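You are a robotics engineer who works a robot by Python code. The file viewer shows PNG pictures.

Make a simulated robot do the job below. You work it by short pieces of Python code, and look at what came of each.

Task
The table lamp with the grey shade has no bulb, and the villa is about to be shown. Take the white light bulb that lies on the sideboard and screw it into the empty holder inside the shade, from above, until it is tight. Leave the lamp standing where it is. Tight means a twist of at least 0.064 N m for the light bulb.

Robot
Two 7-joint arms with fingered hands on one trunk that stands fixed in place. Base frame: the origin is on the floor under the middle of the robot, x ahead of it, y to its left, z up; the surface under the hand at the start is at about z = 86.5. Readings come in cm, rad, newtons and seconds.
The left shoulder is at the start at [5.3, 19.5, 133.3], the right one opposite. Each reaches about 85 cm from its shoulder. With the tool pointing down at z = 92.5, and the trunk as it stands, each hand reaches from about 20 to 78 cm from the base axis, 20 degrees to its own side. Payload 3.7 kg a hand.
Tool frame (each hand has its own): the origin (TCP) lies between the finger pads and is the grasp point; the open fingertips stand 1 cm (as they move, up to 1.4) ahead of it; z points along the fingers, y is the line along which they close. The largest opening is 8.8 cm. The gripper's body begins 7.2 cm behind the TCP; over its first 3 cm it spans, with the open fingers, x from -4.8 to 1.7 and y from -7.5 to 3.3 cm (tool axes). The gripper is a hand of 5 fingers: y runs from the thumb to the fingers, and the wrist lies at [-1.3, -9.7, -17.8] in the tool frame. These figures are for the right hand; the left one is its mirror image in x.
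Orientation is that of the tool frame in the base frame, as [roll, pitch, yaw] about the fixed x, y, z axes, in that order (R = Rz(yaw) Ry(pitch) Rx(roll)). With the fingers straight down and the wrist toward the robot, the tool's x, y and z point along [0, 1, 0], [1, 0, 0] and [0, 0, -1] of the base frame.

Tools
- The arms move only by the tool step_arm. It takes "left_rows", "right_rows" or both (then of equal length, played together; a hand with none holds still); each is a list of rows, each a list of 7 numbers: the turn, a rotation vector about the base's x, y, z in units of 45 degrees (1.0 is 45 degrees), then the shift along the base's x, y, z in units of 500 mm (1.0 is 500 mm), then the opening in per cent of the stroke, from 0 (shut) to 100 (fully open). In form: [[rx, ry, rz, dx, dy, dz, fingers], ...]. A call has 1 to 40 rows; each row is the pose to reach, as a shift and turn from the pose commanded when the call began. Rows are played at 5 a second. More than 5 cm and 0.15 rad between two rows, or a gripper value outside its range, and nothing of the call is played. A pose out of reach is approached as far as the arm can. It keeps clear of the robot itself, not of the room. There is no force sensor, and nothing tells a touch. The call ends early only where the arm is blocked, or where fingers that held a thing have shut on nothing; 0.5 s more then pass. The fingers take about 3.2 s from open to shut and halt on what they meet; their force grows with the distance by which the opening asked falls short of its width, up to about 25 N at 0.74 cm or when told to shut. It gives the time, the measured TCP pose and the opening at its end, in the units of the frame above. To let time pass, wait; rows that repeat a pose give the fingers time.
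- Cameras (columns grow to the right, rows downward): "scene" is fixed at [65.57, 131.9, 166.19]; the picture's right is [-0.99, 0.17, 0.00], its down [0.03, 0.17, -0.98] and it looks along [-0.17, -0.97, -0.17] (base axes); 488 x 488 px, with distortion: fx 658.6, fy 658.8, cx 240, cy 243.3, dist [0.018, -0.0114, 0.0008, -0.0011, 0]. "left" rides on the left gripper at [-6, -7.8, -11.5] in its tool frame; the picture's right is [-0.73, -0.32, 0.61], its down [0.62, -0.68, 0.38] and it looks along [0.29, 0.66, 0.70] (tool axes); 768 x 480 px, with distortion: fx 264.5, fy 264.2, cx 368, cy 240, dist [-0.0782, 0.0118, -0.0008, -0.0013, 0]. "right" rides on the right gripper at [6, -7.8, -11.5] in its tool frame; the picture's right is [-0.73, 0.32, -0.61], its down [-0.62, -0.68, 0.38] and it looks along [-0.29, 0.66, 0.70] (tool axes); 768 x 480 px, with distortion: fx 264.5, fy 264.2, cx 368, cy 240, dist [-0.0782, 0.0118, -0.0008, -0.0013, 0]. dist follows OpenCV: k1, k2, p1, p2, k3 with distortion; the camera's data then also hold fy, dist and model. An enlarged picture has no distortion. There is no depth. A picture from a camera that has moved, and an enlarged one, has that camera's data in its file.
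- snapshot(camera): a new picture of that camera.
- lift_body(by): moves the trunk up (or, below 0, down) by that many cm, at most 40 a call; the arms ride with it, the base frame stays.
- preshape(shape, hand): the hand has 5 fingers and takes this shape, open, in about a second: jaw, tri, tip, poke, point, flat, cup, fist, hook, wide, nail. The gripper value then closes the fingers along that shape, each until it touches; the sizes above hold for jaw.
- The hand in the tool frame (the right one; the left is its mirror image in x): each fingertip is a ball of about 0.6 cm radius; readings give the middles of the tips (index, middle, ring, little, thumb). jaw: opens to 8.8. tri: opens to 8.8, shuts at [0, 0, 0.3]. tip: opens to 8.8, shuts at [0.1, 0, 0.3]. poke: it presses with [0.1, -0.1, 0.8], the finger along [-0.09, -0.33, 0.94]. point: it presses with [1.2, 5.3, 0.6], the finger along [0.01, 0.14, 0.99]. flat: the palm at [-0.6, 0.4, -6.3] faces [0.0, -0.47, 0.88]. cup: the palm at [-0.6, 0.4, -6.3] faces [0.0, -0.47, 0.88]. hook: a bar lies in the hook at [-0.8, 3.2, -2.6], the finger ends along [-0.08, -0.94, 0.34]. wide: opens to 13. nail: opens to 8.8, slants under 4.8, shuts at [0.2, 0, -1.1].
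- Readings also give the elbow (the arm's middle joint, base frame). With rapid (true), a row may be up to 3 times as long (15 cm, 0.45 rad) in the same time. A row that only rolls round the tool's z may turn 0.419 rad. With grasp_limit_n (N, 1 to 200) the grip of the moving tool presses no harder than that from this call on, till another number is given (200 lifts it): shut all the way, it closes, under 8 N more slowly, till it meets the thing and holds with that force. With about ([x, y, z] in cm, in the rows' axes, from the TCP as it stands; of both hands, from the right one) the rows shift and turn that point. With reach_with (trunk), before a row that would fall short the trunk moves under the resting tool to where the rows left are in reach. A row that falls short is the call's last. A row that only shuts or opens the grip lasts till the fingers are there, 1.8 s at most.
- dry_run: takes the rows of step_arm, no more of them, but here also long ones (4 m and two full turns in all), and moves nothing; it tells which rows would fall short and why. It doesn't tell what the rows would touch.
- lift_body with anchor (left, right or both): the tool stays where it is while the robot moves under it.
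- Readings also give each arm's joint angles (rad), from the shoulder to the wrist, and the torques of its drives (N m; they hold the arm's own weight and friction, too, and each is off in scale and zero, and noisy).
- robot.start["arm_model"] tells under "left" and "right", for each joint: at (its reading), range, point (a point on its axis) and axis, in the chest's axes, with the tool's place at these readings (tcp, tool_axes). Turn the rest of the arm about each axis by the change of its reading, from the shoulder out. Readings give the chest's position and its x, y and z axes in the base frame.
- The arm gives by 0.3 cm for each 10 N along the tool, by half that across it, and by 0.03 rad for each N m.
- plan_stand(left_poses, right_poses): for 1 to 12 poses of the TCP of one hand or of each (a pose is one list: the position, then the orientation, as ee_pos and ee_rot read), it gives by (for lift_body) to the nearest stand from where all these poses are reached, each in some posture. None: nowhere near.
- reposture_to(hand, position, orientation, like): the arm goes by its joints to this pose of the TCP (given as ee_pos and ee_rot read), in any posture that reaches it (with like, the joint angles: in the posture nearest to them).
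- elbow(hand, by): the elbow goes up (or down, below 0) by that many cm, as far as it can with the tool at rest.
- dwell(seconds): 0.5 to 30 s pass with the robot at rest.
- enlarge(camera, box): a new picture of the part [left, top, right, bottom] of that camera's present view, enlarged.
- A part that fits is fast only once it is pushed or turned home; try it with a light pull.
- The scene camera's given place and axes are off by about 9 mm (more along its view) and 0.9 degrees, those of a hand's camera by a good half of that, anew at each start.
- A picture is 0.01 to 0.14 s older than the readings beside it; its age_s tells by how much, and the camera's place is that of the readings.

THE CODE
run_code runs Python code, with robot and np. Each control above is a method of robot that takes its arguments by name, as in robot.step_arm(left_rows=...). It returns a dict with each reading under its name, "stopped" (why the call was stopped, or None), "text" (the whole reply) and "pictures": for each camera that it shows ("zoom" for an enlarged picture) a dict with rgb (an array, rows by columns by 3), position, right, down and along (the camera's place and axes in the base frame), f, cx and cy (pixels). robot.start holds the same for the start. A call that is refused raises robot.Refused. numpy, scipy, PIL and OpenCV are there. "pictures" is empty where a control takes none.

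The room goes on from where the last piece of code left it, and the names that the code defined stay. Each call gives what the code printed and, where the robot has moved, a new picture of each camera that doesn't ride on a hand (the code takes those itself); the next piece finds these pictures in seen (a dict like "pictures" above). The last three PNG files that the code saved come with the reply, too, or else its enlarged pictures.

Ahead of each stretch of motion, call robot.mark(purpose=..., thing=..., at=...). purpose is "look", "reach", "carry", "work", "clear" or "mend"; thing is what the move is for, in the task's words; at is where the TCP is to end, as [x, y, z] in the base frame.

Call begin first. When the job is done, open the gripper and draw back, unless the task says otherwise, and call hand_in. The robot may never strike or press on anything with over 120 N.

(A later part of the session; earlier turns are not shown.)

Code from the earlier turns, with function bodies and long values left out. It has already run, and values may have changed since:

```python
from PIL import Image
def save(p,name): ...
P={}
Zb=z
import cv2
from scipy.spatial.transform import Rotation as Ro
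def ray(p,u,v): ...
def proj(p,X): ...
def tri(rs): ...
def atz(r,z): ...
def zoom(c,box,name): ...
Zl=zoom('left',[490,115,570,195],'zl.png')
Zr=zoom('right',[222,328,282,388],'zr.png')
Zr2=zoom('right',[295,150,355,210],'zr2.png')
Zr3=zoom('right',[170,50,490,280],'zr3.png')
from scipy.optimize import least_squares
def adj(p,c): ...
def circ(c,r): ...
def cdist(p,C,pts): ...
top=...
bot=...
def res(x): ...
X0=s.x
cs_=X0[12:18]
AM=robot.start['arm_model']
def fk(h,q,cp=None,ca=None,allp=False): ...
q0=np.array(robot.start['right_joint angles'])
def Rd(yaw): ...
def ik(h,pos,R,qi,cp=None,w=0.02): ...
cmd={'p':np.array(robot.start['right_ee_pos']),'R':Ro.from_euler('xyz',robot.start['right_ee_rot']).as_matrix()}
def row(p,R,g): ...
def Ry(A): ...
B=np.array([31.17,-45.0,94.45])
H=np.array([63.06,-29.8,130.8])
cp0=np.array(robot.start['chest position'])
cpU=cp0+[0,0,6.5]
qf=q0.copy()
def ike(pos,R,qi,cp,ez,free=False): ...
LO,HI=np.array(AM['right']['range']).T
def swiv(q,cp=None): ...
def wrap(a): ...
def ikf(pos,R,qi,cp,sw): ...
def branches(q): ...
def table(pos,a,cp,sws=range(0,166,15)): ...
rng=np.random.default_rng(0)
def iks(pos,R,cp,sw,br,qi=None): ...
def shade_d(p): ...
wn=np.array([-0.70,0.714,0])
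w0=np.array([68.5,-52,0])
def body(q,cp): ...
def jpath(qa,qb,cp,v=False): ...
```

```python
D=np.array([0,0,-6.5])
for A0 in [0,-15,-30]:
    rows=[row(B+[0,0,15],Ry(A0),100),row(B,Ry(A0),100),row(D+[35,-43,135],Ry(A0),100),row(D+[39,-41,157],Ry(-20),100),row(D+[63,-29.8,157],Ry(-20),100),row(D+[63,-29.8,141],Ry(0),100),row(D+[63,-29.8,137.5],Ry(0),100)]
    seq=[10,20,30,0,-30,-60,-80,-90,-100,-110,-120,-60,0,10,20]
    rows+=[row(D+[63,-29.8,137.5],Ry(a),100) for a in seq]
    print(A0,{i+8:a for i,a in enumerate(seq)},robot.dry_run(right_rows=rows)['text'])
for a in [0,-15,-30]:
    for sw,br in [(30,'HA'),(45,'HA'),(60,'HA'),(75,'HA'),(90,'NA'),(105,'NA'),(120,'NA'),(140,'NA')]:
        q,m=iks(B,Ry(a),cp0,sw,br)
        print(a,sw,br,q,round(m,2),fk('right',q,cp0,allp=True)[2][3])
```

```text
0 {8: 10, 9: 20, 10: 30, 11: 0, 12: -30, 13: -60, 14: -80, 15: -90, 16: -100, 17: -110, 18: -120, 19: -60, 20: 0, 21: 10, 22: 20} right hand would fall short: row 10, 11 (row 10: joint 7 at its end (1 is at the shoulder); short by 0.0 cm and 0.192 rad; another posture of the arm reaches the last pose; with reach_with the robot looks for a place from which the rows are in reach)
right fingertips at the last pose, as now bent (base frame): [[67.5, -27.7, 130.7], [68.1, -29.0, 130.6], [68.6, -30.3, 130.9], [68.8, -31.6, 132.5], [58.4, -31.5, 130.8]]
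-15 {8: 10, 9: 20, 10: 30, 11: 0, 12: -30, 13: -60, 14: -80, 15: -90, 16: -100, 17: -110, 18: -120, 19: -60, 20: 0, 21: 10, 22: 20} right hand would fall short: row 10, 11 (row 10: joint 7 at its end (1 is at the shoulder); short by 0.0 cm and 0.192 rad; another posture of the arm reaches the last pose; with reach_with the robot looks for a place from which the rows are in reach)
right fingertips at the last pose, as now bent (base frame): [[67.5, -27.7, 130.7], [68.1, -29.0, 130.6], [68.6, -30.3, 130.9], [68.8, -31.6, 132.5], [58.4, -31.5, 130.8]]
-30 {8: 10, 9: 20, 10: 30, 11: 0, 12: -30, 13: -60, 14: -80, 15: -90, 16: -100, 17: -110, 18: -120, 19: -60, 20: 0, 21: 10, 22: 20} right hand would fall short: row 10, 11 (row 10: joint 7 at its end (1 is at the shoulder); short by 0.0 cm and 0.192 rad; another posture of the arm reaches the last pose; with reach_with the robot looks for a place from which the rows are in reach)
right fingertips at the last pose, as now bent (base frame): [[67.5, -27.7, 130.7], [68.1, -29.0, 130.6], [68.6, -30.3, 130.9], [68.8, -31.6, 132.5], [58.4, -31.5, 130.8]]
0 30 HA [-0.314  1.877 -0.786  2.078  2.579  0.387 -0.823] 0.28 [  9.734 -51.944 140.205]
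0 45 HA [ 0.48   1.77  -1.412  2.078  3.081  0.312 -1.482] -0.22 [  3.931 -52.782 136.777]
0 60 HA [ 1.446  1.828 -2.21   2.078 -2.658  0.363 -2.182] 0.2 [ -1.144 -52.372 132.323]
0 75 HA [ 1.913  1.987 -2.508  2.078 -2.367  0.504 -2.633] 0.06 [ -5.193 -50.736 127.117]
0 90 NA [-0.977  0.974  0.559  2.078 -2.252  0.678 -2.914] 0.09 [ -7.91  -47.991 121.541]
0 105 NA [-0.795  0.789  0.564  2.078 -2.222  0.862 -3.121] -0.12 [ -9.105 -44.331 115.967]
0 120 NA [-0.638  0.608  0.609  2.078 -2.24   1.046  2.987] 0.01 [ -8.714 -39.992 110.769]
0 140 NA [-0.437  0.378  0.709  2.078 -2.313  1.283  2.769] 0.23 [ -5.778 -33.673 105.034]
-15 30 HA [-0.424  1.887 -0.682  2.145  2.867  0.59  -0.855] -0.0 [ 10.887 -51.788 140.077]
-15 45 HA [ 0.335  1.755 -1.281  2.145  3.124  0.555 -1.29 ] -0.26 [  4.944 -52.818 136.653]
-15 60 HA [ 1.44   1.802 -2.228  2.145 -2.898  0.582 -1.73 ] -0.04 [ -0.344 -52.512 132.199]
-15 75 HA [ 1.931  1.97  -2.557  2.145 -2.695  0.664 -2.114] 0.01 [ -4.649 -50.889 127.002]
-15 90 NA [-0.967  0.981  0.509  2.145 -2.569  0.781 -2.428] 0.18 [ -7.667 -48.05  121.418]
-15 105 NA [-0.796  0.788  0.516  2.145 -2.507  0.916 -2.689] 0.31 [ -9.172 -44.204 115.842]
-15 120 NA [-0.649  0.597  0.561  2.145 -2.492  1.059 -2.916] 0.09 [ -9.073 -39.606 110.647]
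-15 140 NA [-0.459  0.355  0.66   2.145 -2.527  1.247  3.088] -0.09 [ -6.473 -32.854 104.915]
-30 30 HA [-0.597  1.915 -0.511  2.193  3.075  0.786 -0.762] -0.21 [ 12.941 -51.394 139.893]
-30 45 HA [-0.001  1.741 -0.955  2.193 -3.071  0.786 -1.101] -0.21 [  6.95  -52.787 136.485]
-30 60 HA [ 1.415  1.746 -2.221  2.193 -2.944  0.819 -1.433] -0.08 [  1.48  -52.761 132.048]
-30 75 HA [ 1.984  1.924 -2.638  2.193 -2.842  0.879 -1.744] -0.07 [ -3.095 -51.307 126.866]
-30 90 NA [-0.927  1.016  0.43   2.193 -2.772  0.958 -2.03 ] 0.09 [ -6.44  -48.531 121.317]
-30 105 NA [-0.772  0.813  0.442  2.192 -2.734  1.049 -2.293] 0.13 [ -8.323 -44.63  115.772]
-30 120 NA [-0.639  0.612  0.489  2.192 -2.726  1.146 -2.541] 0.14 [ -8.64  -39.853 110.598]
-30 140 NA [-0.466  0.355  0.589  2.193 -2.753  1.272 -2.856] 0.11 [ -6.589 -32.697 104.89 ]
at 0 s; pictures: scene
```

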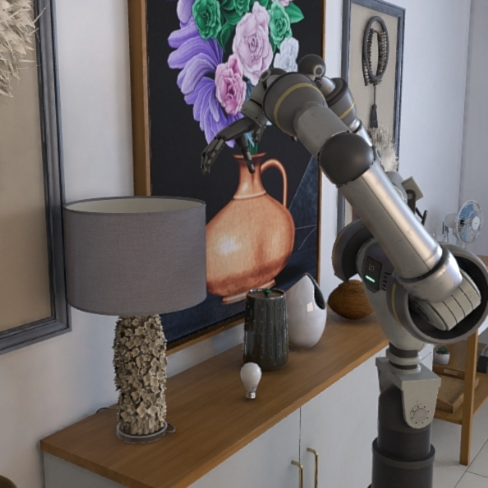

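```python
LOG=[];VIEWS=[]
def pose(r): return np.array(r['right_ee_pos']),Ro.from_euler('xyz',r['right_ee_rot']).as_matrix()
VIEWS.append(dict(pose=pose(robot.start),pic=P['right']))
def show(r):
    print('t',r['time_s'],'stop',r['stopped'],'pos',r['right_ee_pos'],'rot',r['right_ee_rot'],'a=%.1f'%np.degrees(wrap(r['right_ee_rot'][2]-np.pi/2)),'w',r['right_gripper_width'])
    print(' q',r['right_joint angles'],'tau',r['right_joint torques'],'elb',r['right_elbow'],'chest',r['chest position']);print(' tips',r['right_fingertips'])
def play(path,v=True,**kw):
    rows=[row(p,R,g) for p,R,g in path]
    r=robot.step_arm(right_rows=rows,**kw);LOG.append(r)
    cmd['p']=np.array(path[-1][0],float);cmd['R']=path[-1][1]
    if v: show(r)
    if r['stopped']: print(r['text'])
    return r
def ease(n):
    t=np.arange(1,n+1)/n;return (1-np.cos(np.pi*t))/2
def line(p,R,g,n):
    p0,R0=cmd['p'].copy(),cmd['R'];rv=Ro.from_matrix(R@R0.T).as_rotvec()
    return [(p0+(np.array(p)-p0)*s,Ro.from_rotvec(rv*s).as_matrix()@R0,g) for s in ease(n)]
def view(name='right.png'):
    r=robot.snapshot(camera='right');p=r['pictures']['right'];save(p,name)
    rr=r if 'right_ee_pos' in r else LOG[-1]
    VIEWS.append(dict(pose=pose(rr),pic=p,r=rr));return p
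path=line(B+[0,0,9],Ry(0),100,20)
print(robot.dry_run(right_rows=[row(*x) for x in path])['text'])
robot.mark(purpose='reach',thing='white light bulb',at=list(B))
r=robot.preshape(shape='tri',hand='right');show(r)
r=play(path);p1=view()
```

```text
every row is in reach
right fingertips at the last pose, as now bent (base frame): [[36.2, -44.5, 103.2], [36.3, -45.9, 103.1], [36.3, -47.3, 103.4], [36.1, -48.6, 105.0], [26.3, -45.0, 103.3]]
t 0.9 stop None pos [25.94, -34.41, 161.58] rot [-3.14, 0.001, 1.571] a=0.0 w 8.62
 q [0.419, 2.286, 0.56, 1.548, -0.866, 1.778, -2.796] tau [0.59, 13.61, 3.17, -3.48, -0.23, -0.47, 0.1] elb [-1.45, -43.46, 155.63] chest [3.16, -0.07, 133.3]
 tips [[0.72, 4.9, 0.17], [-0.73, 4.99, 0.32], [-2.06, -0.63, -4.17], [-3.11, -0.71, -4.65], [-0.05, -5.03, 0.14]]
t 6.6 stop None pos [31.2, -44.86, 103.36] rot [-3.14, 0.001, 1.571] a=0.0 w 8.62
 q [-0.962, 0.897, 0.848, 2.232, -2.073, 0.979, -3.009] tau [0.04, 9.8, 7.65, 4.03, -0.04, -0.38, 0.07] elb [-9.14, -47.0, 120.79] chest [3.17, -0.07, 133.28]
 tips [[0.72, 4.9, 0.17], [-0.73, 4.99, 0.32], [-2.06, -0.66, -4.46], [-2.95, -0.69, -5.2], [-0.05, -5.03, 0.14]]
at 7 s; pictures: scene, right.png
```

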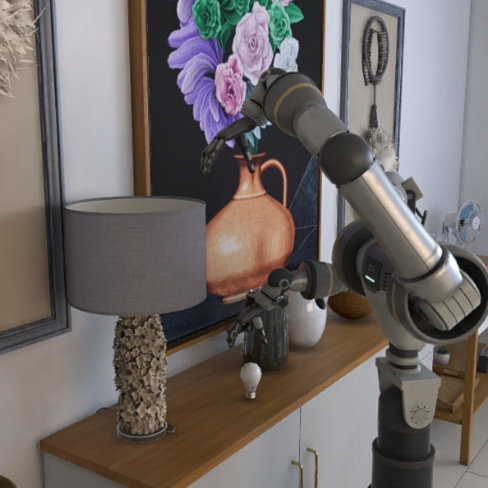

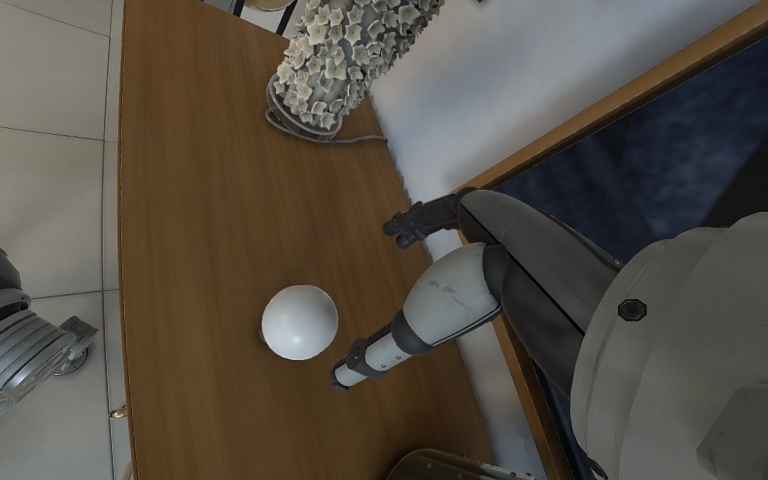

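```python
Z1=zoom('right',[240,265,370,400],'z1.png')
Z1f=zoom('right',[370,195,440,260],'z1f.png')
Z1s=zoom('scene',[205,300,310,405],'z1s.png')
r1=LOG[-1];T1,R1=pose(r1);tips=np.array(r1['right_fingertips'])@R1.T+T1
print(proj(Z1,tips),proj(Z1f,tips),proj(Z1s,tips),proj(adj(Z1s,cs_),tips))
print(Z1['f'],Z1f['f'],R1.T@(p1['position']-T1),R1.T@p1['right'],R1.T@p1['down'],R1.T@p1['along'])
T0,R0=VIEWS[0]['pose'];p=P['right'];print(R0.T@(p['position']-T0),R0.T@p['right'],R0.T@p['down'],R0.T@p['along'])
```

```text
[[ 634.877 -126.406]
 [ 680.981  -82.299]
 [ 873.051  128.646]
 [ 961.304  155.756]
 [ 452.134  395.271]] [[ 175.943  239.899]
 [ 276.442  336.043]
 [ 695.119  795.863]
 [ 887.493  854.959]
 [-222.402 1377.057]] [[143.65  247.546]
 [138.305 242.101]
 [224.541 155.829]
 [222.302 140.015]
 [300.007 233.378]] [[137.443 214.759]
 [132.118 209.348]
 [218.317 123.578]
 [216.116 107.826]
 [293.41  200.955]]
887.6 1934.8 [  5.86   -7.778 -11.743] [-0.726  0.324 -0.607] [-0.624 -0.681  0.383] [-0.289  0.657  0.697]
[  5.78   -7.657 -11.684] [-0.726  0.323 -0.607] [-0.624 -0.681  0.384] [-0.289  0.658  0.696]
at 7 s; pictures: z1.png, z1f.png, z1s.png
```

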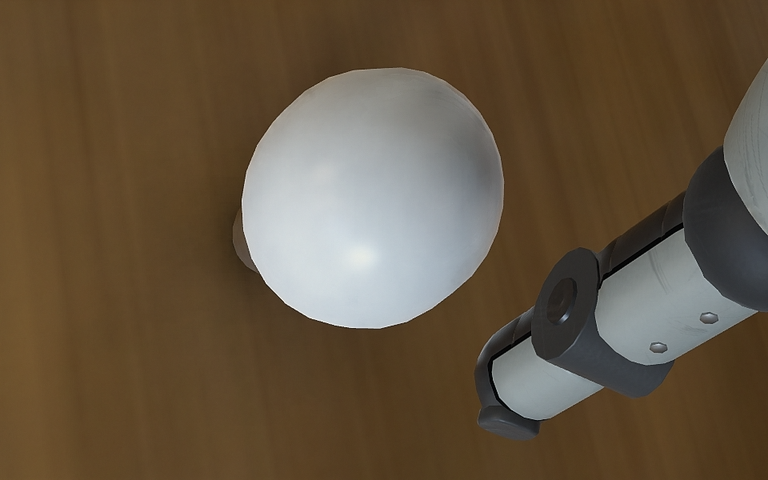

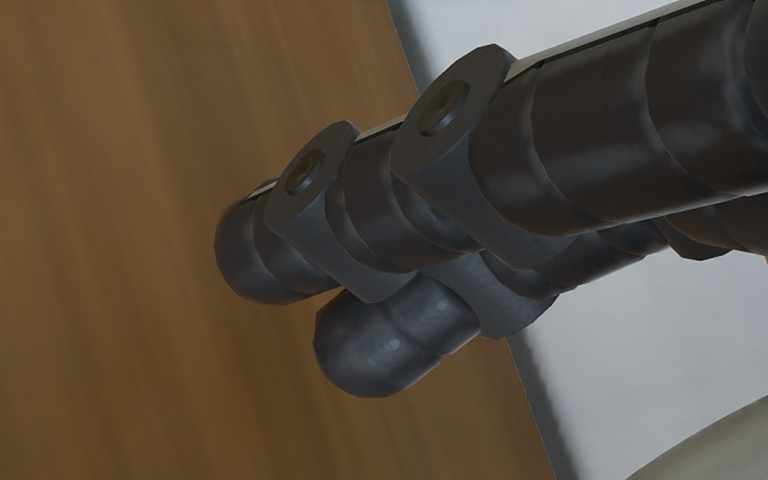

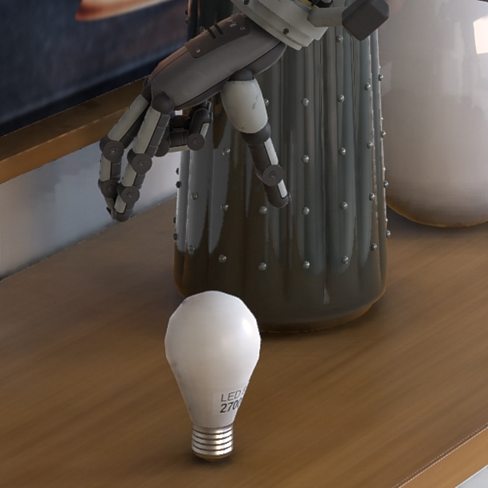

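```python
def adjc(p,c):
    M=np.stack([p['right'],p['down'],p['along']],1)
    return adj(p,np.r_[M@c[:3],M@c[3:]])
def globe_contour(z,seed):
    im=z['rgb'].astype(float);m=((im[...,2]/(im[...,0]+1))>0.8).astype(np.uint8)
    m=cv2.morphologyEx(m,cv2.MORPH_OPEN,np.ones((5,5)))
    n,l=cv2.connectedComponents(m);m=(l==l[seed[1],seed[0]]).astype(np.uint8)
    return max(cv2.findContours(m,cv2.RETR_EXTERNAL,cv2.CHAIN_APPROX_NONE)[0],key=len)[:,0].astype(float)
def cone(z,pts):
    d=np.array([ray(z,*q)[1] for q in pts]);n=np.linalg.lstsq(d,np.ones(len(d)),rcond=None)[0]
    a=n/np.linalg.norm(n);ang=np.arccos(d@a)
    return proj(z,z['position']+a*20)[0],ang.mean()+0.5/z['f'],ang.std()
c0=cone(Zr,globe_contour(Zr,(385,232)));c1=cone(Z1,globe_contour(Z1,(370,200)));print(c0,c1)
# feature matches between the two right views
def res2(x):
    cl,cr,cs=x[0:6],x[6:12],x[12:18];C={'l':cl,'r':cr,'s':cs}
    lx,ly,zt,rt,zb,rb,zh,bx,by,bz,zT,cx,cy,Rb,dt=x[18:33]
    o=[]
    for k in 'lrs':
        o+=list(cdist(adjc(top[k][0],C[k]),circ([lx,ly,zt],rt),np.array(top[k][1],float))/1.5)
        o+=list(cdist(adjc(bot[k][0],C[k]),circ([lx,ly,zb],rb),np.array(bot[k][1],float))/1.5)
        s=(0.7,0.011) if k=='s' else (0.4,0.006)
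        o+=list(C[k][:3]/s[0])+list(C[k][3:]/s[1])
    n=len(o)
    def ob(p,c,X,uv,s): o.extend((proj(adjc(p,c),X)[0]-uv)/s)
    Bc=np.array([bx,by,bz])
    ob(Zl,cl,[lx,ly,zh],[372.5,184.5],3);ob(Zr2,cr,[lx,ly,zh],[392.5,238.5],3)
    ob(Zb,cs,Bc,[232.5,183],2);ob(Zb,cs,[bx,by,zT],[232,349],3)
    ob(Zr,cr,Bc,c0[0],3);ob(Z1,cr,Bc,c1[0],3)
    ob(Zr3,cr,[cx,cy,zT],[86,318.5],1.5);ob(P['left'],cl,[cx,cy,zT],[477.5,318],1)
    for z,c,a in [(Zr,cr,c0[1]),(Z1,cr,c1[1]),(Zb,cs,67/4288*0.981)]: o.append((np.linalg.norm(adjc(z,c)['position']-Bc)*np.sin(a)-Rb)/0.025)
    tp=tips+[0,0,dt]
    ob(Z1f,cr,tp[0],[275,246],10);ob(Z1f,cr,tp[1],[372,340],10);ob(Z1,cr,tp[4],[510,392],10)
    ob(Z1s,cs,tp[0],[122,211],2.5);ob(Z1s,cs,tp[4],[279,198],2.5)
    o+=[(zT-86.5)/0.5,dt/0.25]
    res2.n=n
    return np.array(o)
s=least_squares(res2,np.r_[np.zeros(18),X0[18:],3,0]);X1=s.x
print(s.x[:18].reshape(3,6));print(s.x[18:]);print(np.sqrt(np.diag(np.linalg.inv(s.jac.T@s.jac)))[18:]);print(s.fun[res2.n:])
```

```text
(array([386.556, 231.229]), np.float64(0.036502657603979895), np.float64(0.00020150449262221193)) (array([377.074, 192.365]), np.float64(0.13046901794794996), np.float64(0.001358049848683168))
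[[ 0.074  0.041 -0.563  0.003 -0.001 -0.002]
 [-0.735 -0.132 -0.203 -0.007 -0.012 -0.004]
 [-0.26   0.012 -0.551 -0.011  0.007 -0.002]]
[ 62.495 -29.432 146.174  16.919 122.759  17.098 130.73   30.471 -44.514  94.311  86.488  58.332  -0.274   2.966  -0.037]
[0.181 0.173 0.198 0.081 0.225 0.086 0.234 0.093 0.115 0.217 0.241 0.286 0.264 0.018 0.182]
[-1.184  0.907  0.519 -0.283 -0.102  0.294 -0.262 -0.01  -0.427  0.045  0.315  0.116  0.85  -0.028 -0.349  1.274  0.172 -0.641  0.468 -0.144 -0.2
 -0.165 -0.103  0.664 -0.37   1.051  0.276  0.475 -0.102 -0.024 -0.149]
at 7 s; pictures: none, as the robot has not moved
```

```python
B=X1[25:28].copy();H=X1[[18,19,24]].copy();CR=X1[6:12];CS=X1[12:18]
G=B+[0,0,0.2]
robot.mark(purpose='reach',thing='white light bulb',at=list(G))
p0=cmd['p'].copy();path=[];n=7
for i,s_ in enumerate(ease(n)):
    sx=min(1,s_*2.5)
    path.append((np.r_[p0[:2]+(G-p0)[:2]*sx,p0[2]+(G[2]-p0[2])*s_],Ry(-8*s_),100-18*s_))
r=play(path);p2=view()
Z2s=zoom('scene',[215,335,290,410],'z2s.png');Z2=zoom('right',[270,180,450,360],'z2.png')
T,R=pose(r);print(R.T@(B-T))
```

```text
t 8.5 stop None pos [30.55, -44.56, 94.56] rot [-3.141, -0.003, 1.436] a=-7.7 w 7.16
 q [-0.846, 0.799, 0.55, 2.135, -2.382, 0.852, -2.861] tau [0.07, 11.31, 6.62, 5.56, -0.22, -0.54, 0.09] elb [-9.46, -44.54, 116.89] chest [3.17, -0.07, 133.28]
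 tips [[0.72, 4.18, 0.3], [-0.73, 4.23, 0.26], [-2.06, -0.66, -4.46], [-3.08, -0.68, -5.19], [-0.08, -4.26, 0.17]]
[ 0.034 -0.084  0.249]
at 8 s; pictures: scene, right.png, z2s.png, z2.png
```

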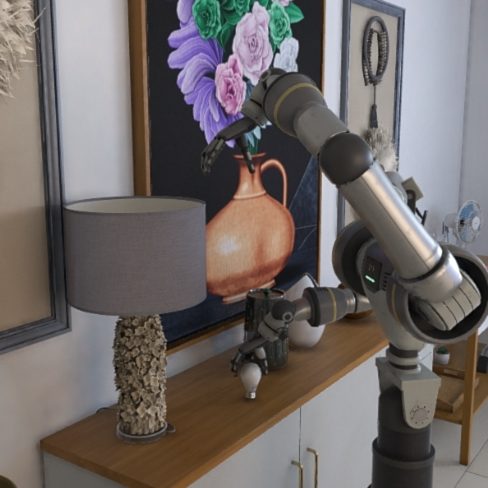

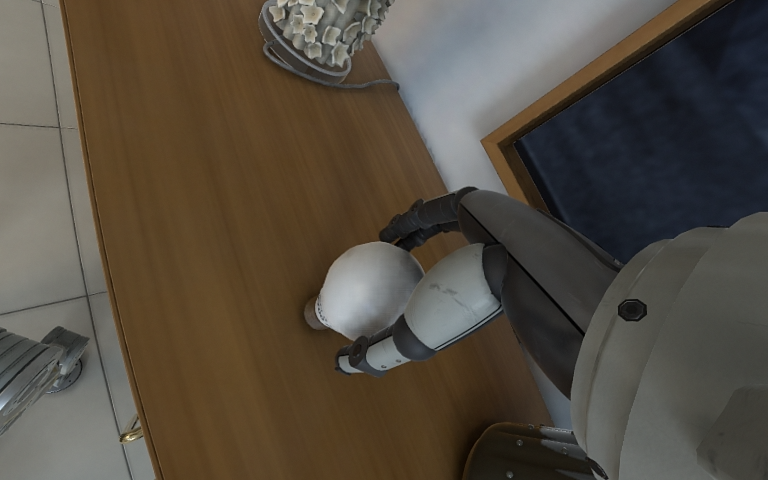

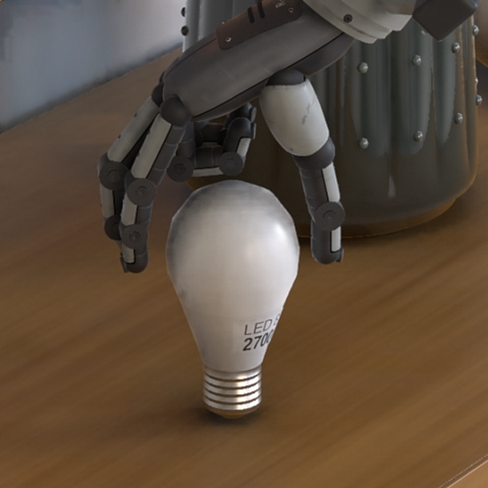

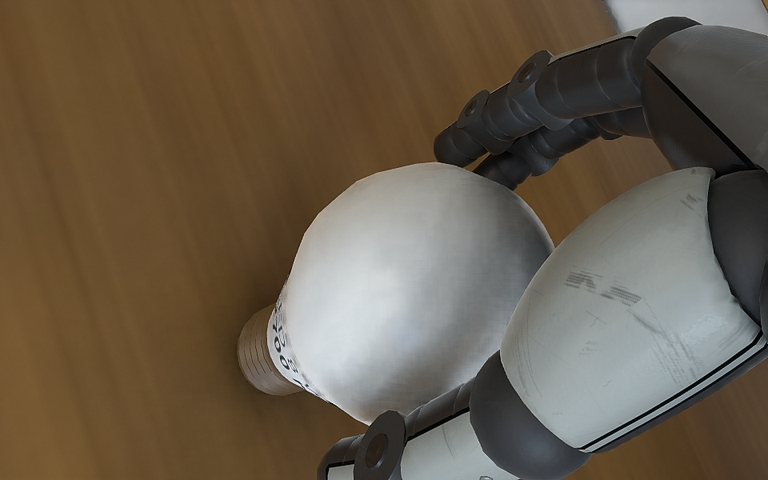

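```python
print(proj(adjc(Z2,CR),[B,B-[0,0,7.8]]), cone(Z2,np.array([(320,212),(357,181),(398,165),(440,163),(480,174),(520,195),(550,240),(370,423)],float)), np.linalg.norm(adjc(Z2,CR)['position']-B))
G=cmd['p']+[-0.06,0.0,-0.3]
robot.mark(purpose='reach',thing='white light bulb',at=list(G))
r=play([(G,Ry(-8),82),(G,Ry(-8),0)],grasp_limit_n=6);p3=view()
Z3s=zoom('scene',[215,335,290,410],'z2s.png');Z3=zoom('right',[270,180,450,360],'z2.png')
print(r['text'])
```

```text
[[428.848 293.718]
 [267.239 355.24 ]] (array([427.011, 294.028]), np.float64(0.19116673867130818), np.float64(0.0019911572050902637)) 15.449859282066909
t 10.4 stop None pos [30.59, -44.65, 94.12] rot [-3.141, -0.003, 1.438] a=-7.6 w 5.19
 q [-0.843, 0.798, 0.539, 2.128, -2.388, 0.845, -2.861] tau [0.18, 11.74, 6.78, 5.74, -0.18, -0.53, 0.11] elb [-9.59, -44.45, 116.61] chest [3.17, -0.07, 133.28]
 tips [[0.86, 3.11, 0.28], [-0.81, 3.19, 0.31], [-2.11, -0.57, -5.04], [-2.96, -0.62, -5.52], [-0.04, -3.44, 0.29]]
time_s: 10.4
left_ee_pos: [42.52, -7.17, 155.87]
left_ee_rot: [-3.141, 0.0, 1.571]
left_gripper_width: 8.73
left_shape: jaw
left_fingertips: [[-0.49, 4.91, 0.17], [0.86, 5.03, 0.29], [2.36, 4.98, 0.04], [3.58, 4.76, -1.62], [-0.04, -5.01, 0.04]]
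left_joint angles: [2.468, 0.122, -1.443, 1.272, 1.758, -1.789, 1.187]
left_joint torques: [10.39, 3.7, 3.65, -3.44, -0.48, 0.21, 0.13]
left_elbow: [26.01, 20.47, 159.35]
right_ee_pos: [30.59, -44.65, 94.12]
right_ee_rot: [-3.141, -0.003, 1.438]
right_gripper_width: 5.19
right_shape: tri
right_fingertips: [[0.86, 3.11, 0.28], [-0.81, 3.19, 0.31], [-2.11, -0.57, -5.04], [-2.96, -0.62, -5.52], [-0.04, -3.44, 0.29]]
right_joint angles: [-0.843, 0.798, 0.539, 2.128, -2.388, 0.845, -2.861]
right_joint torques: [0.18, 11.74, 6.78, 5.74, -0.18, -0.53, 0.11]
right_elbow: [-9.59, -44.45, 116.61]
right joints allow a turn about the tool's z of: [0.524, -0.175]
trunk travel left (down, up): [-34.9, 6.7]
chest position: [3.17, -0.07, 133.28]
chest axes: [[1.0, 0.0, -0.0087], [0.0, 1.0, 0.0], [0.0087, 0.0, 1.0]]
at 10 s; pictures: scene, right.png, z2s.png, z2.png
```

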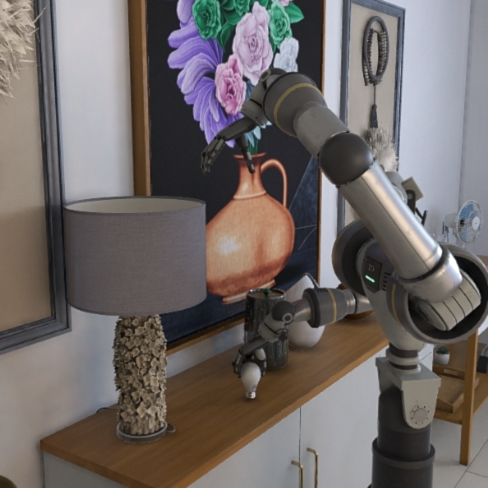

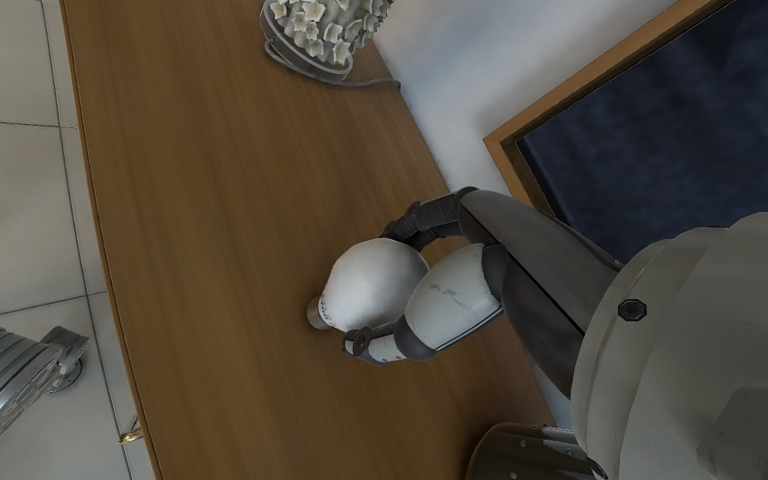

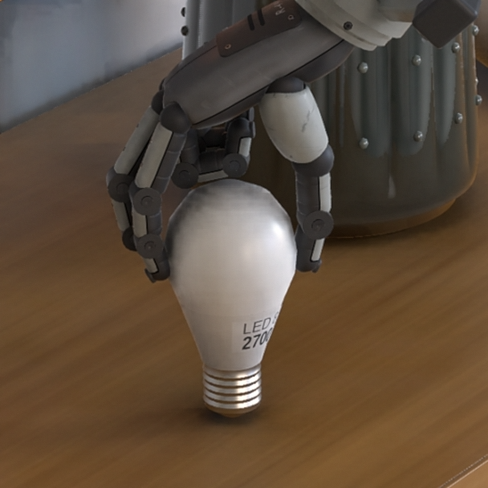

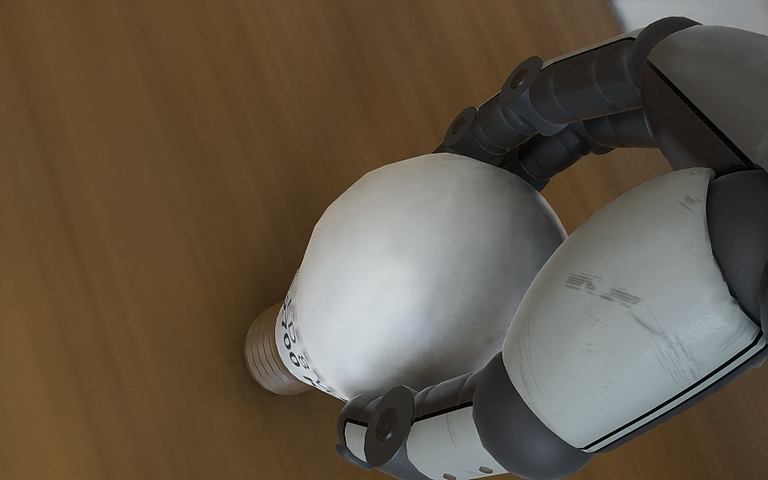

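```python
Tg,Rg=pose(r);bt=Rg.T@(B-Tg);print('bulb in tool',bt)
robot.mark(purpose='carry',thing='white light bulb',at=[H[0],H[1],157.5])
r=robot.lift_body(by=6.5);LOG.append(r);show(r);print(r['trunk travel left (down, up)'],r['chest axes'])
cmd['p']=cmd['p']+[0,0,r['chest position'][2]-133.28]
p4=view();Z4=zoom('right',[270,180,450,360],'z2.png')
from scipy.interpolate import CubicSpline, PchipInterpolator
def spline(W,n,g):
    W=np.array(W,float);d=np.r_[0,np.cumsum(np.linalg.norm(np.diff(W[:,:3],axis=0),axis=1))];f=PchipInterpolator(d/d[-1],W)
    t=np.arange(n+1)/n;v=np.minimum(1,np.minimum(t[1:]-.5/n,1-t[1:]+.5/n)/0.2);s=np.cumsum(v)/v.sum()
    return [(x[:3],Ry(x[3]),g) for x in f(np.clip(s,0,1))]
path=spline([list(cmd['p'])+[-8],[32.5,-44,125,-14],[35.5,-42.5,148,-19],[41,-40,156.5,-20],[50,-35.5,157.8,-20],[H[0],H[1],156,-20]],27,0)
print(np.array([x[0] for x in path]))
print(robot.dry_run(right_rows=[row(*x) for x in path])['text'])
```

```text
bulb in tool [ 0.119 -0.136 -0.19 ]
t 11.7 stop None pos [30.49, -44.6, 100.6] rot [-3.141, -0.003, 1.436] a=-7.7 w 5.21
 q [-0.986, 0.949, 0.536, 2.129, -2.438, 0.721, -2.662] tau [0.42, 11.06, 7.19, 5.22, -0.13, -0.4, 0.14] elb [-8.56, -47.94, 127.53] chest [3.18, -0.04, 139.64]
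 tips [[0.74, 3.1, 0.28], [-0.81, 3.19, 0.31], [-2.21, -0.41, -5.48], [-3.1, -0.46, -5.97], [-0.04, -3.44, 0.29]]
[-41.4, 0.2] [[1.0, 0.0, -0.0058], [0.0, 1.0, 0.0001], [0.0058, -0.0001, 1.0]]
[[ 30.433 -44.514 100.923]
 [ 30.501 -44.512 101.98 ]
 [ 30.621 -44.502 103.741]
 [ 30.798 -44.477 106.204]
 [ 31.044 -44.427 109.369]
 [ 31.363 -44.346 113.163]
 [ 31.706 -44.247 116.953]
 [ 32.069 -44.135 120.739]
 [ 32.451 -44.015 124.521]
 [ 32.826 -43.884 128.342]
 [ 33.186 -43.72  132.23 ]
 [ 33.571 -43.517 136.125]
 [ 34.025 -43.267 139.963]
 [ 34.589 -42.962 143.68 ]
 [ 35.307 -42.595 147.214]
 [ 36.505 -42.038 150.838]
 [ 38.587 -41.107 154.46 ]
 [ 41.074 -39.965 156.524]
 [ 44.141 -38.452 157.258]
 [ 47.751 -36.625 157.71 ]
 [ 51.233 -34.893 157.785]
 [ 54.624 -33.232 157.577]
 [ 57.454 -31.856 157.199]
 [ 59.658 -30.792 156.762]
 [ 61.233 -30.035 156.367]
 [ 62.179 -29.583 156.096]
 [ 62.495 -29.432 156.   ]]
every row is in reach
right fingertips at the last pose, as now bent (base frame): [[65.7, -29.9, 155.8], [65.3, -31.3, 155.8], [61.5, -31.3, 161.6], [61.0, -32.2, 162.0], [59.4, -28.3, 155.8]]
at 12 s; pictures: scene, right.png, z2.png
```

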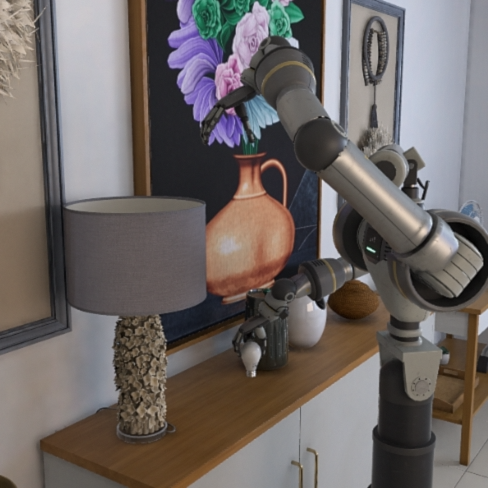

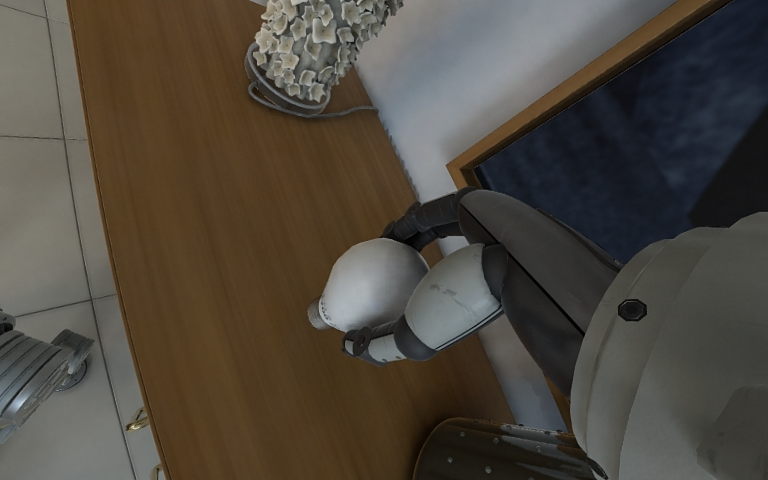

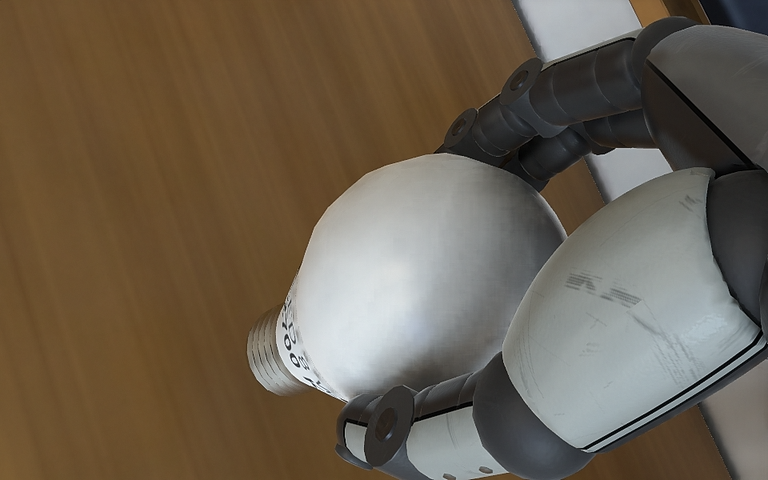

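```python
path=spline([list(cmd['p'])+[-8],[32.5,-44,125,-14],[35.5,-42.5,148,-19],[41,-40,156.8,-20],[50,-35.5,157.8,-20],[58,-31.6,156.5,-20],[H[0],H[1],152,-20]],28,0)
d=robot.dry_run(right_rows=[row(*x) for x in path])['text'];print(d)
assert d.startswith('every')
robot.mark(purpose='carry',thing='white light bulb',at=[H[0],H[1],152])
r=play(path);p5=view();r5=r
u=proj(adjc(p5,CR),H)[0];print(u)
Z5h=zoom('right',[int(u[0]-45),int(u[1]-45),int(u[0]+45),int(u[1]+45)],'z1.png')
Z5s=zoom('scene',[50,40,330,320],'z2s.png')
print(proj(adjc(Z5h,CR),H))
```

```text
every row is in reach
right fingertips at the last pose, as now bent (base frame): [[65.7, -29.9, 151.8], [65.3, -31.3, 151.8], [61.5, -31.3, 157.6], [61.0, -32.2, 158.0], [59.4, -28.3, 151.8]]
t 17.8 stop None pos [62.57, -29.35, 152.25] rot [-3.141, 0.005, 1.224] a=-19.9 w 5.27
 q [-0.848, 2.477, 1.272, 1.141, -1.587, 1.485, -2.388] tau [11.5, 6.23, 6.63, -1.72, -0.41, -0.37, 0.18] elb [26.87, -38.02, 157.41] chest [3.28, 0.04, 139.77]
 tips [[0.8, 3.04, 0.39], [-0.8, 3.12, 0.27], [-2.21, -0.41, -5.48], [-3.1, -0.46, -5.97], [-0.04, -3.44, 0.29]]
[262.115 332.618]
[[391.444 236.266]]
at 18 s; pictures: scene, right.png, z1.png, z2s.png
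```

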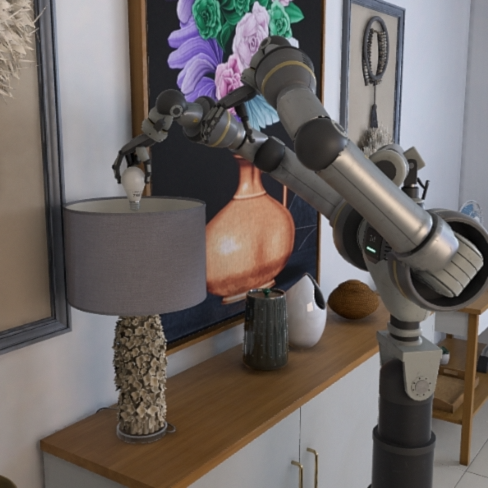

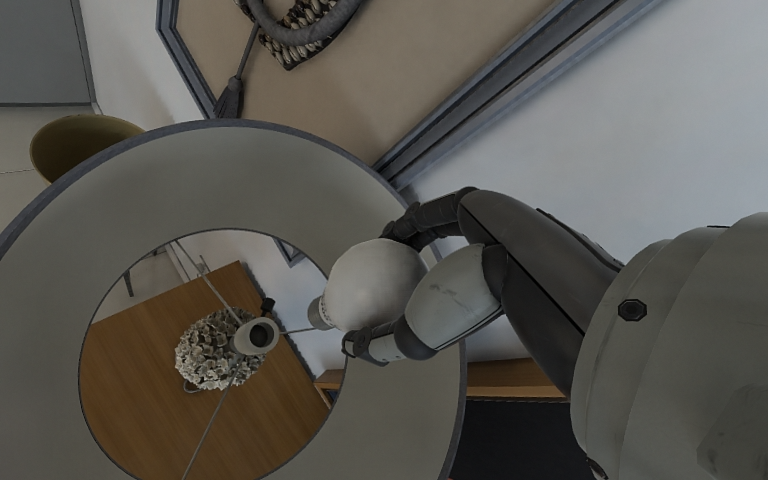

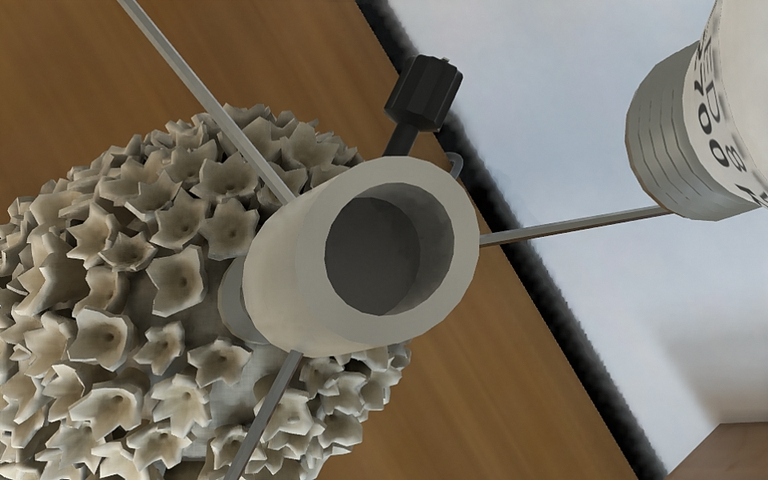

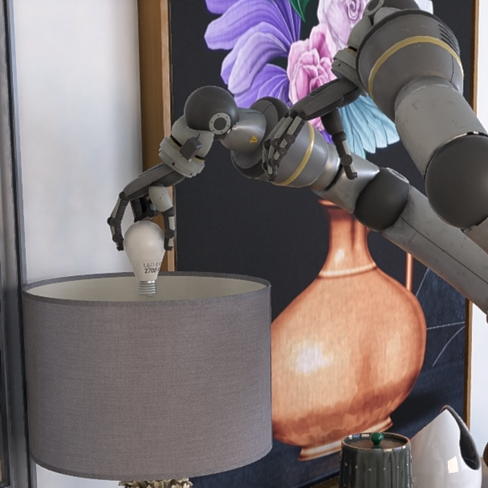

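```python
CL=X1[:6]
L5=robot.snapshot(camera='left')['pictures']['left'];save(L5,'left.png')
u=proj(adjc(L5,CL),H)[0];print(u)
Z5l=zoom('left',[int(u[0]-40),int(u[1]-40),int(u[0]+40),int(u[1]+40)],'zl.png');print(proj(adjc(Z5l,CL),H))
z=zoom('scene',[100,60,300,260],'z2s.png')
L,T=body(np.array(r['right_joint angles']),r['chest position'])
im=z['rgb'].copy()
for q in proj(adjc(z,CS),L): cv2.circle(im,(int(q[0]),int(q[1])),2,(255,0,0),-1)
Image.fromarray(im).resize((976,976)).save('z2s.png');print(z['f'],L[21],L[5])
```

```text
[534.266 168.833]
[[376.584 251.248]]
1608.2 [ 53.25  -27.224 169.794] [ 26.997 -37.722 157.413]
at 18 s; pictures: left.png, zl.png, z2s.png
```

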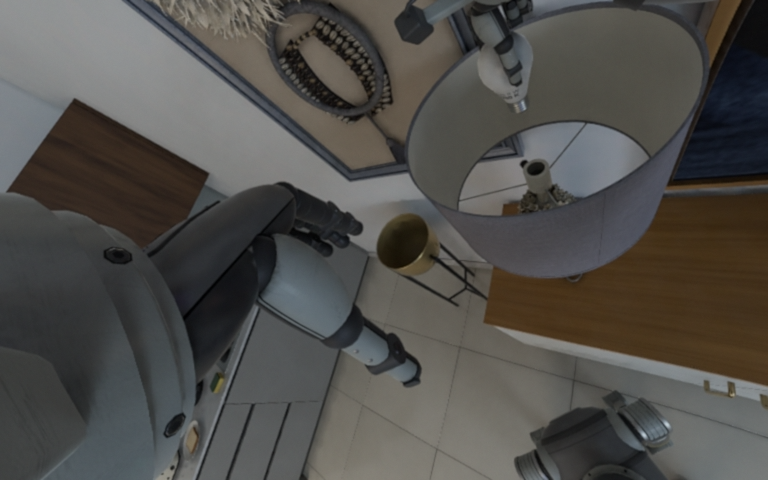

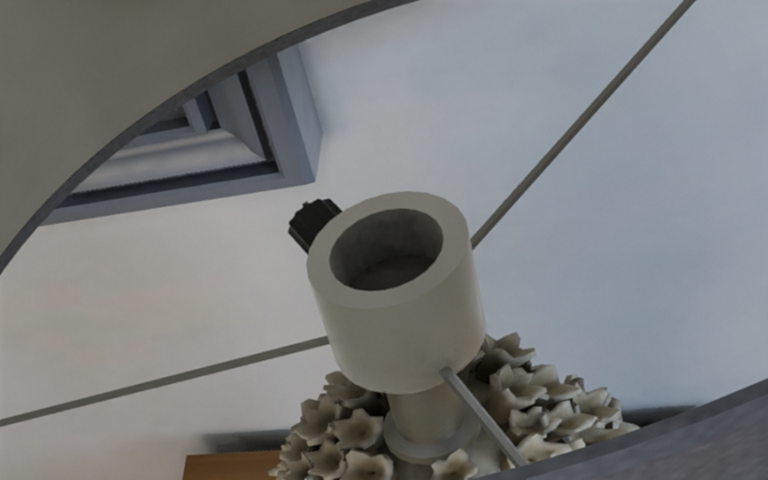

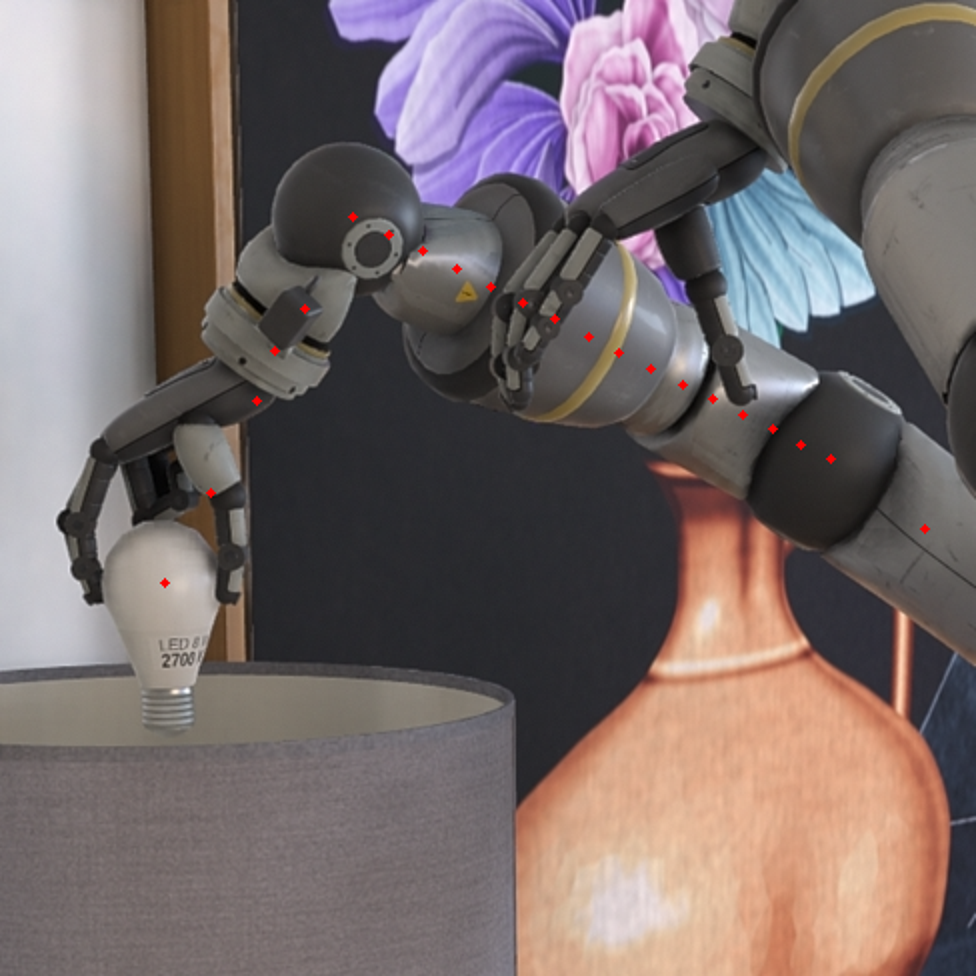

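```python
def edge_fit(z,C,w=5,sign=1,n=60):
    g=cv2.GaussianBlur(z['rgb'].astype(np.float32).mean(2),(0,0),1.0);uv=proj(z,C);c=uv.mean(0);out=[]
    from scipy.ndimage import map_coordinates
    for q in uv[:-1:720//n]:
        d=(q-c)/np.linalg.norm(q-c);s=np.arange(-w,w+.01,.25);v=map_coordinates(g,[(q[1]+s*d[1]),(q[0]+s*d[0])],order=1)
        gr=sign*np.gradient(v);i=gr.argmax()
        if gr[i]>0.5: out.append(q+s[i]*d)
    return np.array(out)
def mouth(z,c,uv,zh=130.73,r=1.45):
    za=adjc(z,c);X=atz(ray(za,*uv),zh);pts=edge_fit(za,circ(X,r),w=8)
    s=least_squares(lambda x:cdist(za,circ([x[0],x[1],zh],x[2]),pts),[X[0],X[1],r],loss='soft_l1')
    return s.x,proj(za,[s.x[0],s.x[1],zh])[0],np.median(abs(s.fun)),len(pts)
print(mouth(Z5h,CR,(389.5,249)));print(mouth(Z5l,CL,(386.5,249)));print(mouth(Zl,CL,(372.5,184.5)))
za=adjc(Z5h,CR);m=mouth(Z5h,CR,(389.5,249))[0]
for dd in [1.8,2.2,2.6,3]: print(dd,proj(za,circ([m[0],m[1],130.73-dd],m[2]))[:,0].max())
Z5b=zoom('left',[465,25,555,125],'zl.png');Z5c=zoom('right',[290,280,350,345],'z1.png');Z5sb=zoom('scene',[100,150,170,220],'z2s.png')
T5,R5=pose(r5)
for z,c in [(Z5b,CL),(Z5c,CR),(Z5sb,CS)]: print(proj(adjc(z,c),[T5+R5@bt,T5+R5@(bt+[0,0,5.3]),T5+R5@(bt+[0,0,7.8])]))
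```

```text
(array([ 62.261, -29.483,   1.432]), array([390.82 , 247.329]), np.float64(0.17574999875289965), 60)
(array([ 62.381, -29.603,   1.439]), array([384.642, 249.142]), np.float64(0.1630715929381747), 60)
(array([ 62.542, -29.51 ,   1.441]), array([370.26 , 184.395]), np.float64(0.1674342523601009), 60)
1.8 428.11722893503503
2.2 422.6841166442528
2.6 417.34456073199516
3 412.0961653120686
[[337.32  198.672]
 [379.45  351.426]
 [396.223 412.244]]
[[808.821  55.71 ]
 [467.038 189.979]
 [349.727 236.064]]
[[241.579 192.924]
 [245.892 344.853]
 [247.908 415.861]]
at 18 s; pictures: zl.png, z1.png, z2s.png
```

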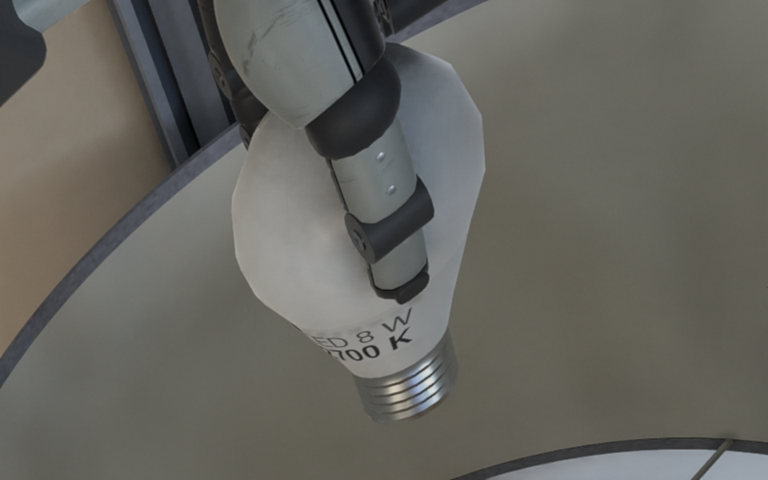

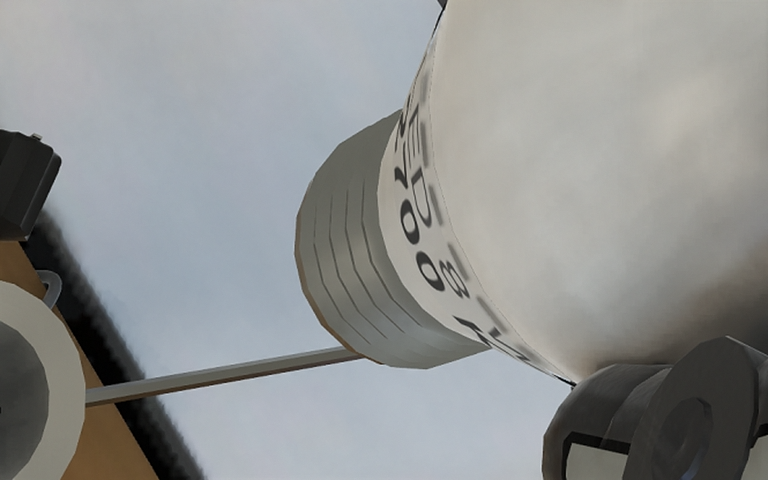

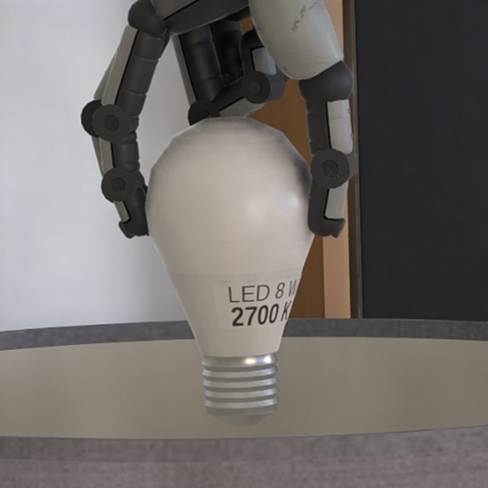

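```python
H=np.array([62.3,-29.5,130.73])
def clear(r):
    T,R=pose(r);w=T+R@[-1.3,-9.7,-17.8];e=np.array(r['right_elbow']);u=(e-w)/np.linalg.norm(e-w)
    s=np.arange(0,31,.5);rad=np.interp(s,[0,6,6.5,10,12,17,19,31],[3.8,3.8,6,6,5.3,5.3,4,4.3])
    return round(min(shade_d(w+u*a)-b for a,b in zip(s,rad)),1)
ct=np.array([0.12,-0.22,7.0])
a0=5;G=np.r_[H[:2]-(Ry(a0)@ct)[:2],139.5]
path=line(G,Ry(a0),0,9)
d=robot.dry_run(right_rows=[row(*x) for x in path])['text'];print(d);assert d.startswith('every')
robot.mark(purpose='carry',thing='white light bulb',at=list(G))
r=play(path);r6=r;print('clear',clear(r),np.degrees(swiv(np.array(r['right_joint angles']),r['chest position'])[0]))
Z6r=zoom('right',[255,280,350,355],'z1.png');Z6l=zoom('left',[494,118,574,198],'zl.png');z=zoom('scene',[60,80,300,320],'z2s.png')
```

```text
every row is in reach
right fingertips at the last pose, as now bent (base frame): [[65.6, -28.6, 139.2], [65.8, -30.2, 139.3], [62.4, -31.8, 145.1], [62.4, -32.8, 145.5], [59.2, -29.9, 139.3]]
t 20.1 stop None pos [62.73, -29.48, 139.53] rot [3.139, -0.002, 1.655] a=4.8 w 5.27
 q [-0.916, 2.272, 1.101, 1.422, -1.443, 1.082, -2.695] tau [10.79, 7.65, 7.99, -2.65, -0.25, -0.46, 0.12] elb [24.53, -43.04, 152.74] chest [3.18, 0.05, 139.74]
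 tips [[0.8, 3.04, 0.39], [-0.8, 3.12, 0.27], [-2.21, -0.41, -5.48], [-3.1, -0.46, -5.97], [-0.04, -3.44, 0.29]]
clear 3.9 77.38488661401647
at 20 s; pictures: scene, z1.png, zl.png, z2s.png
```

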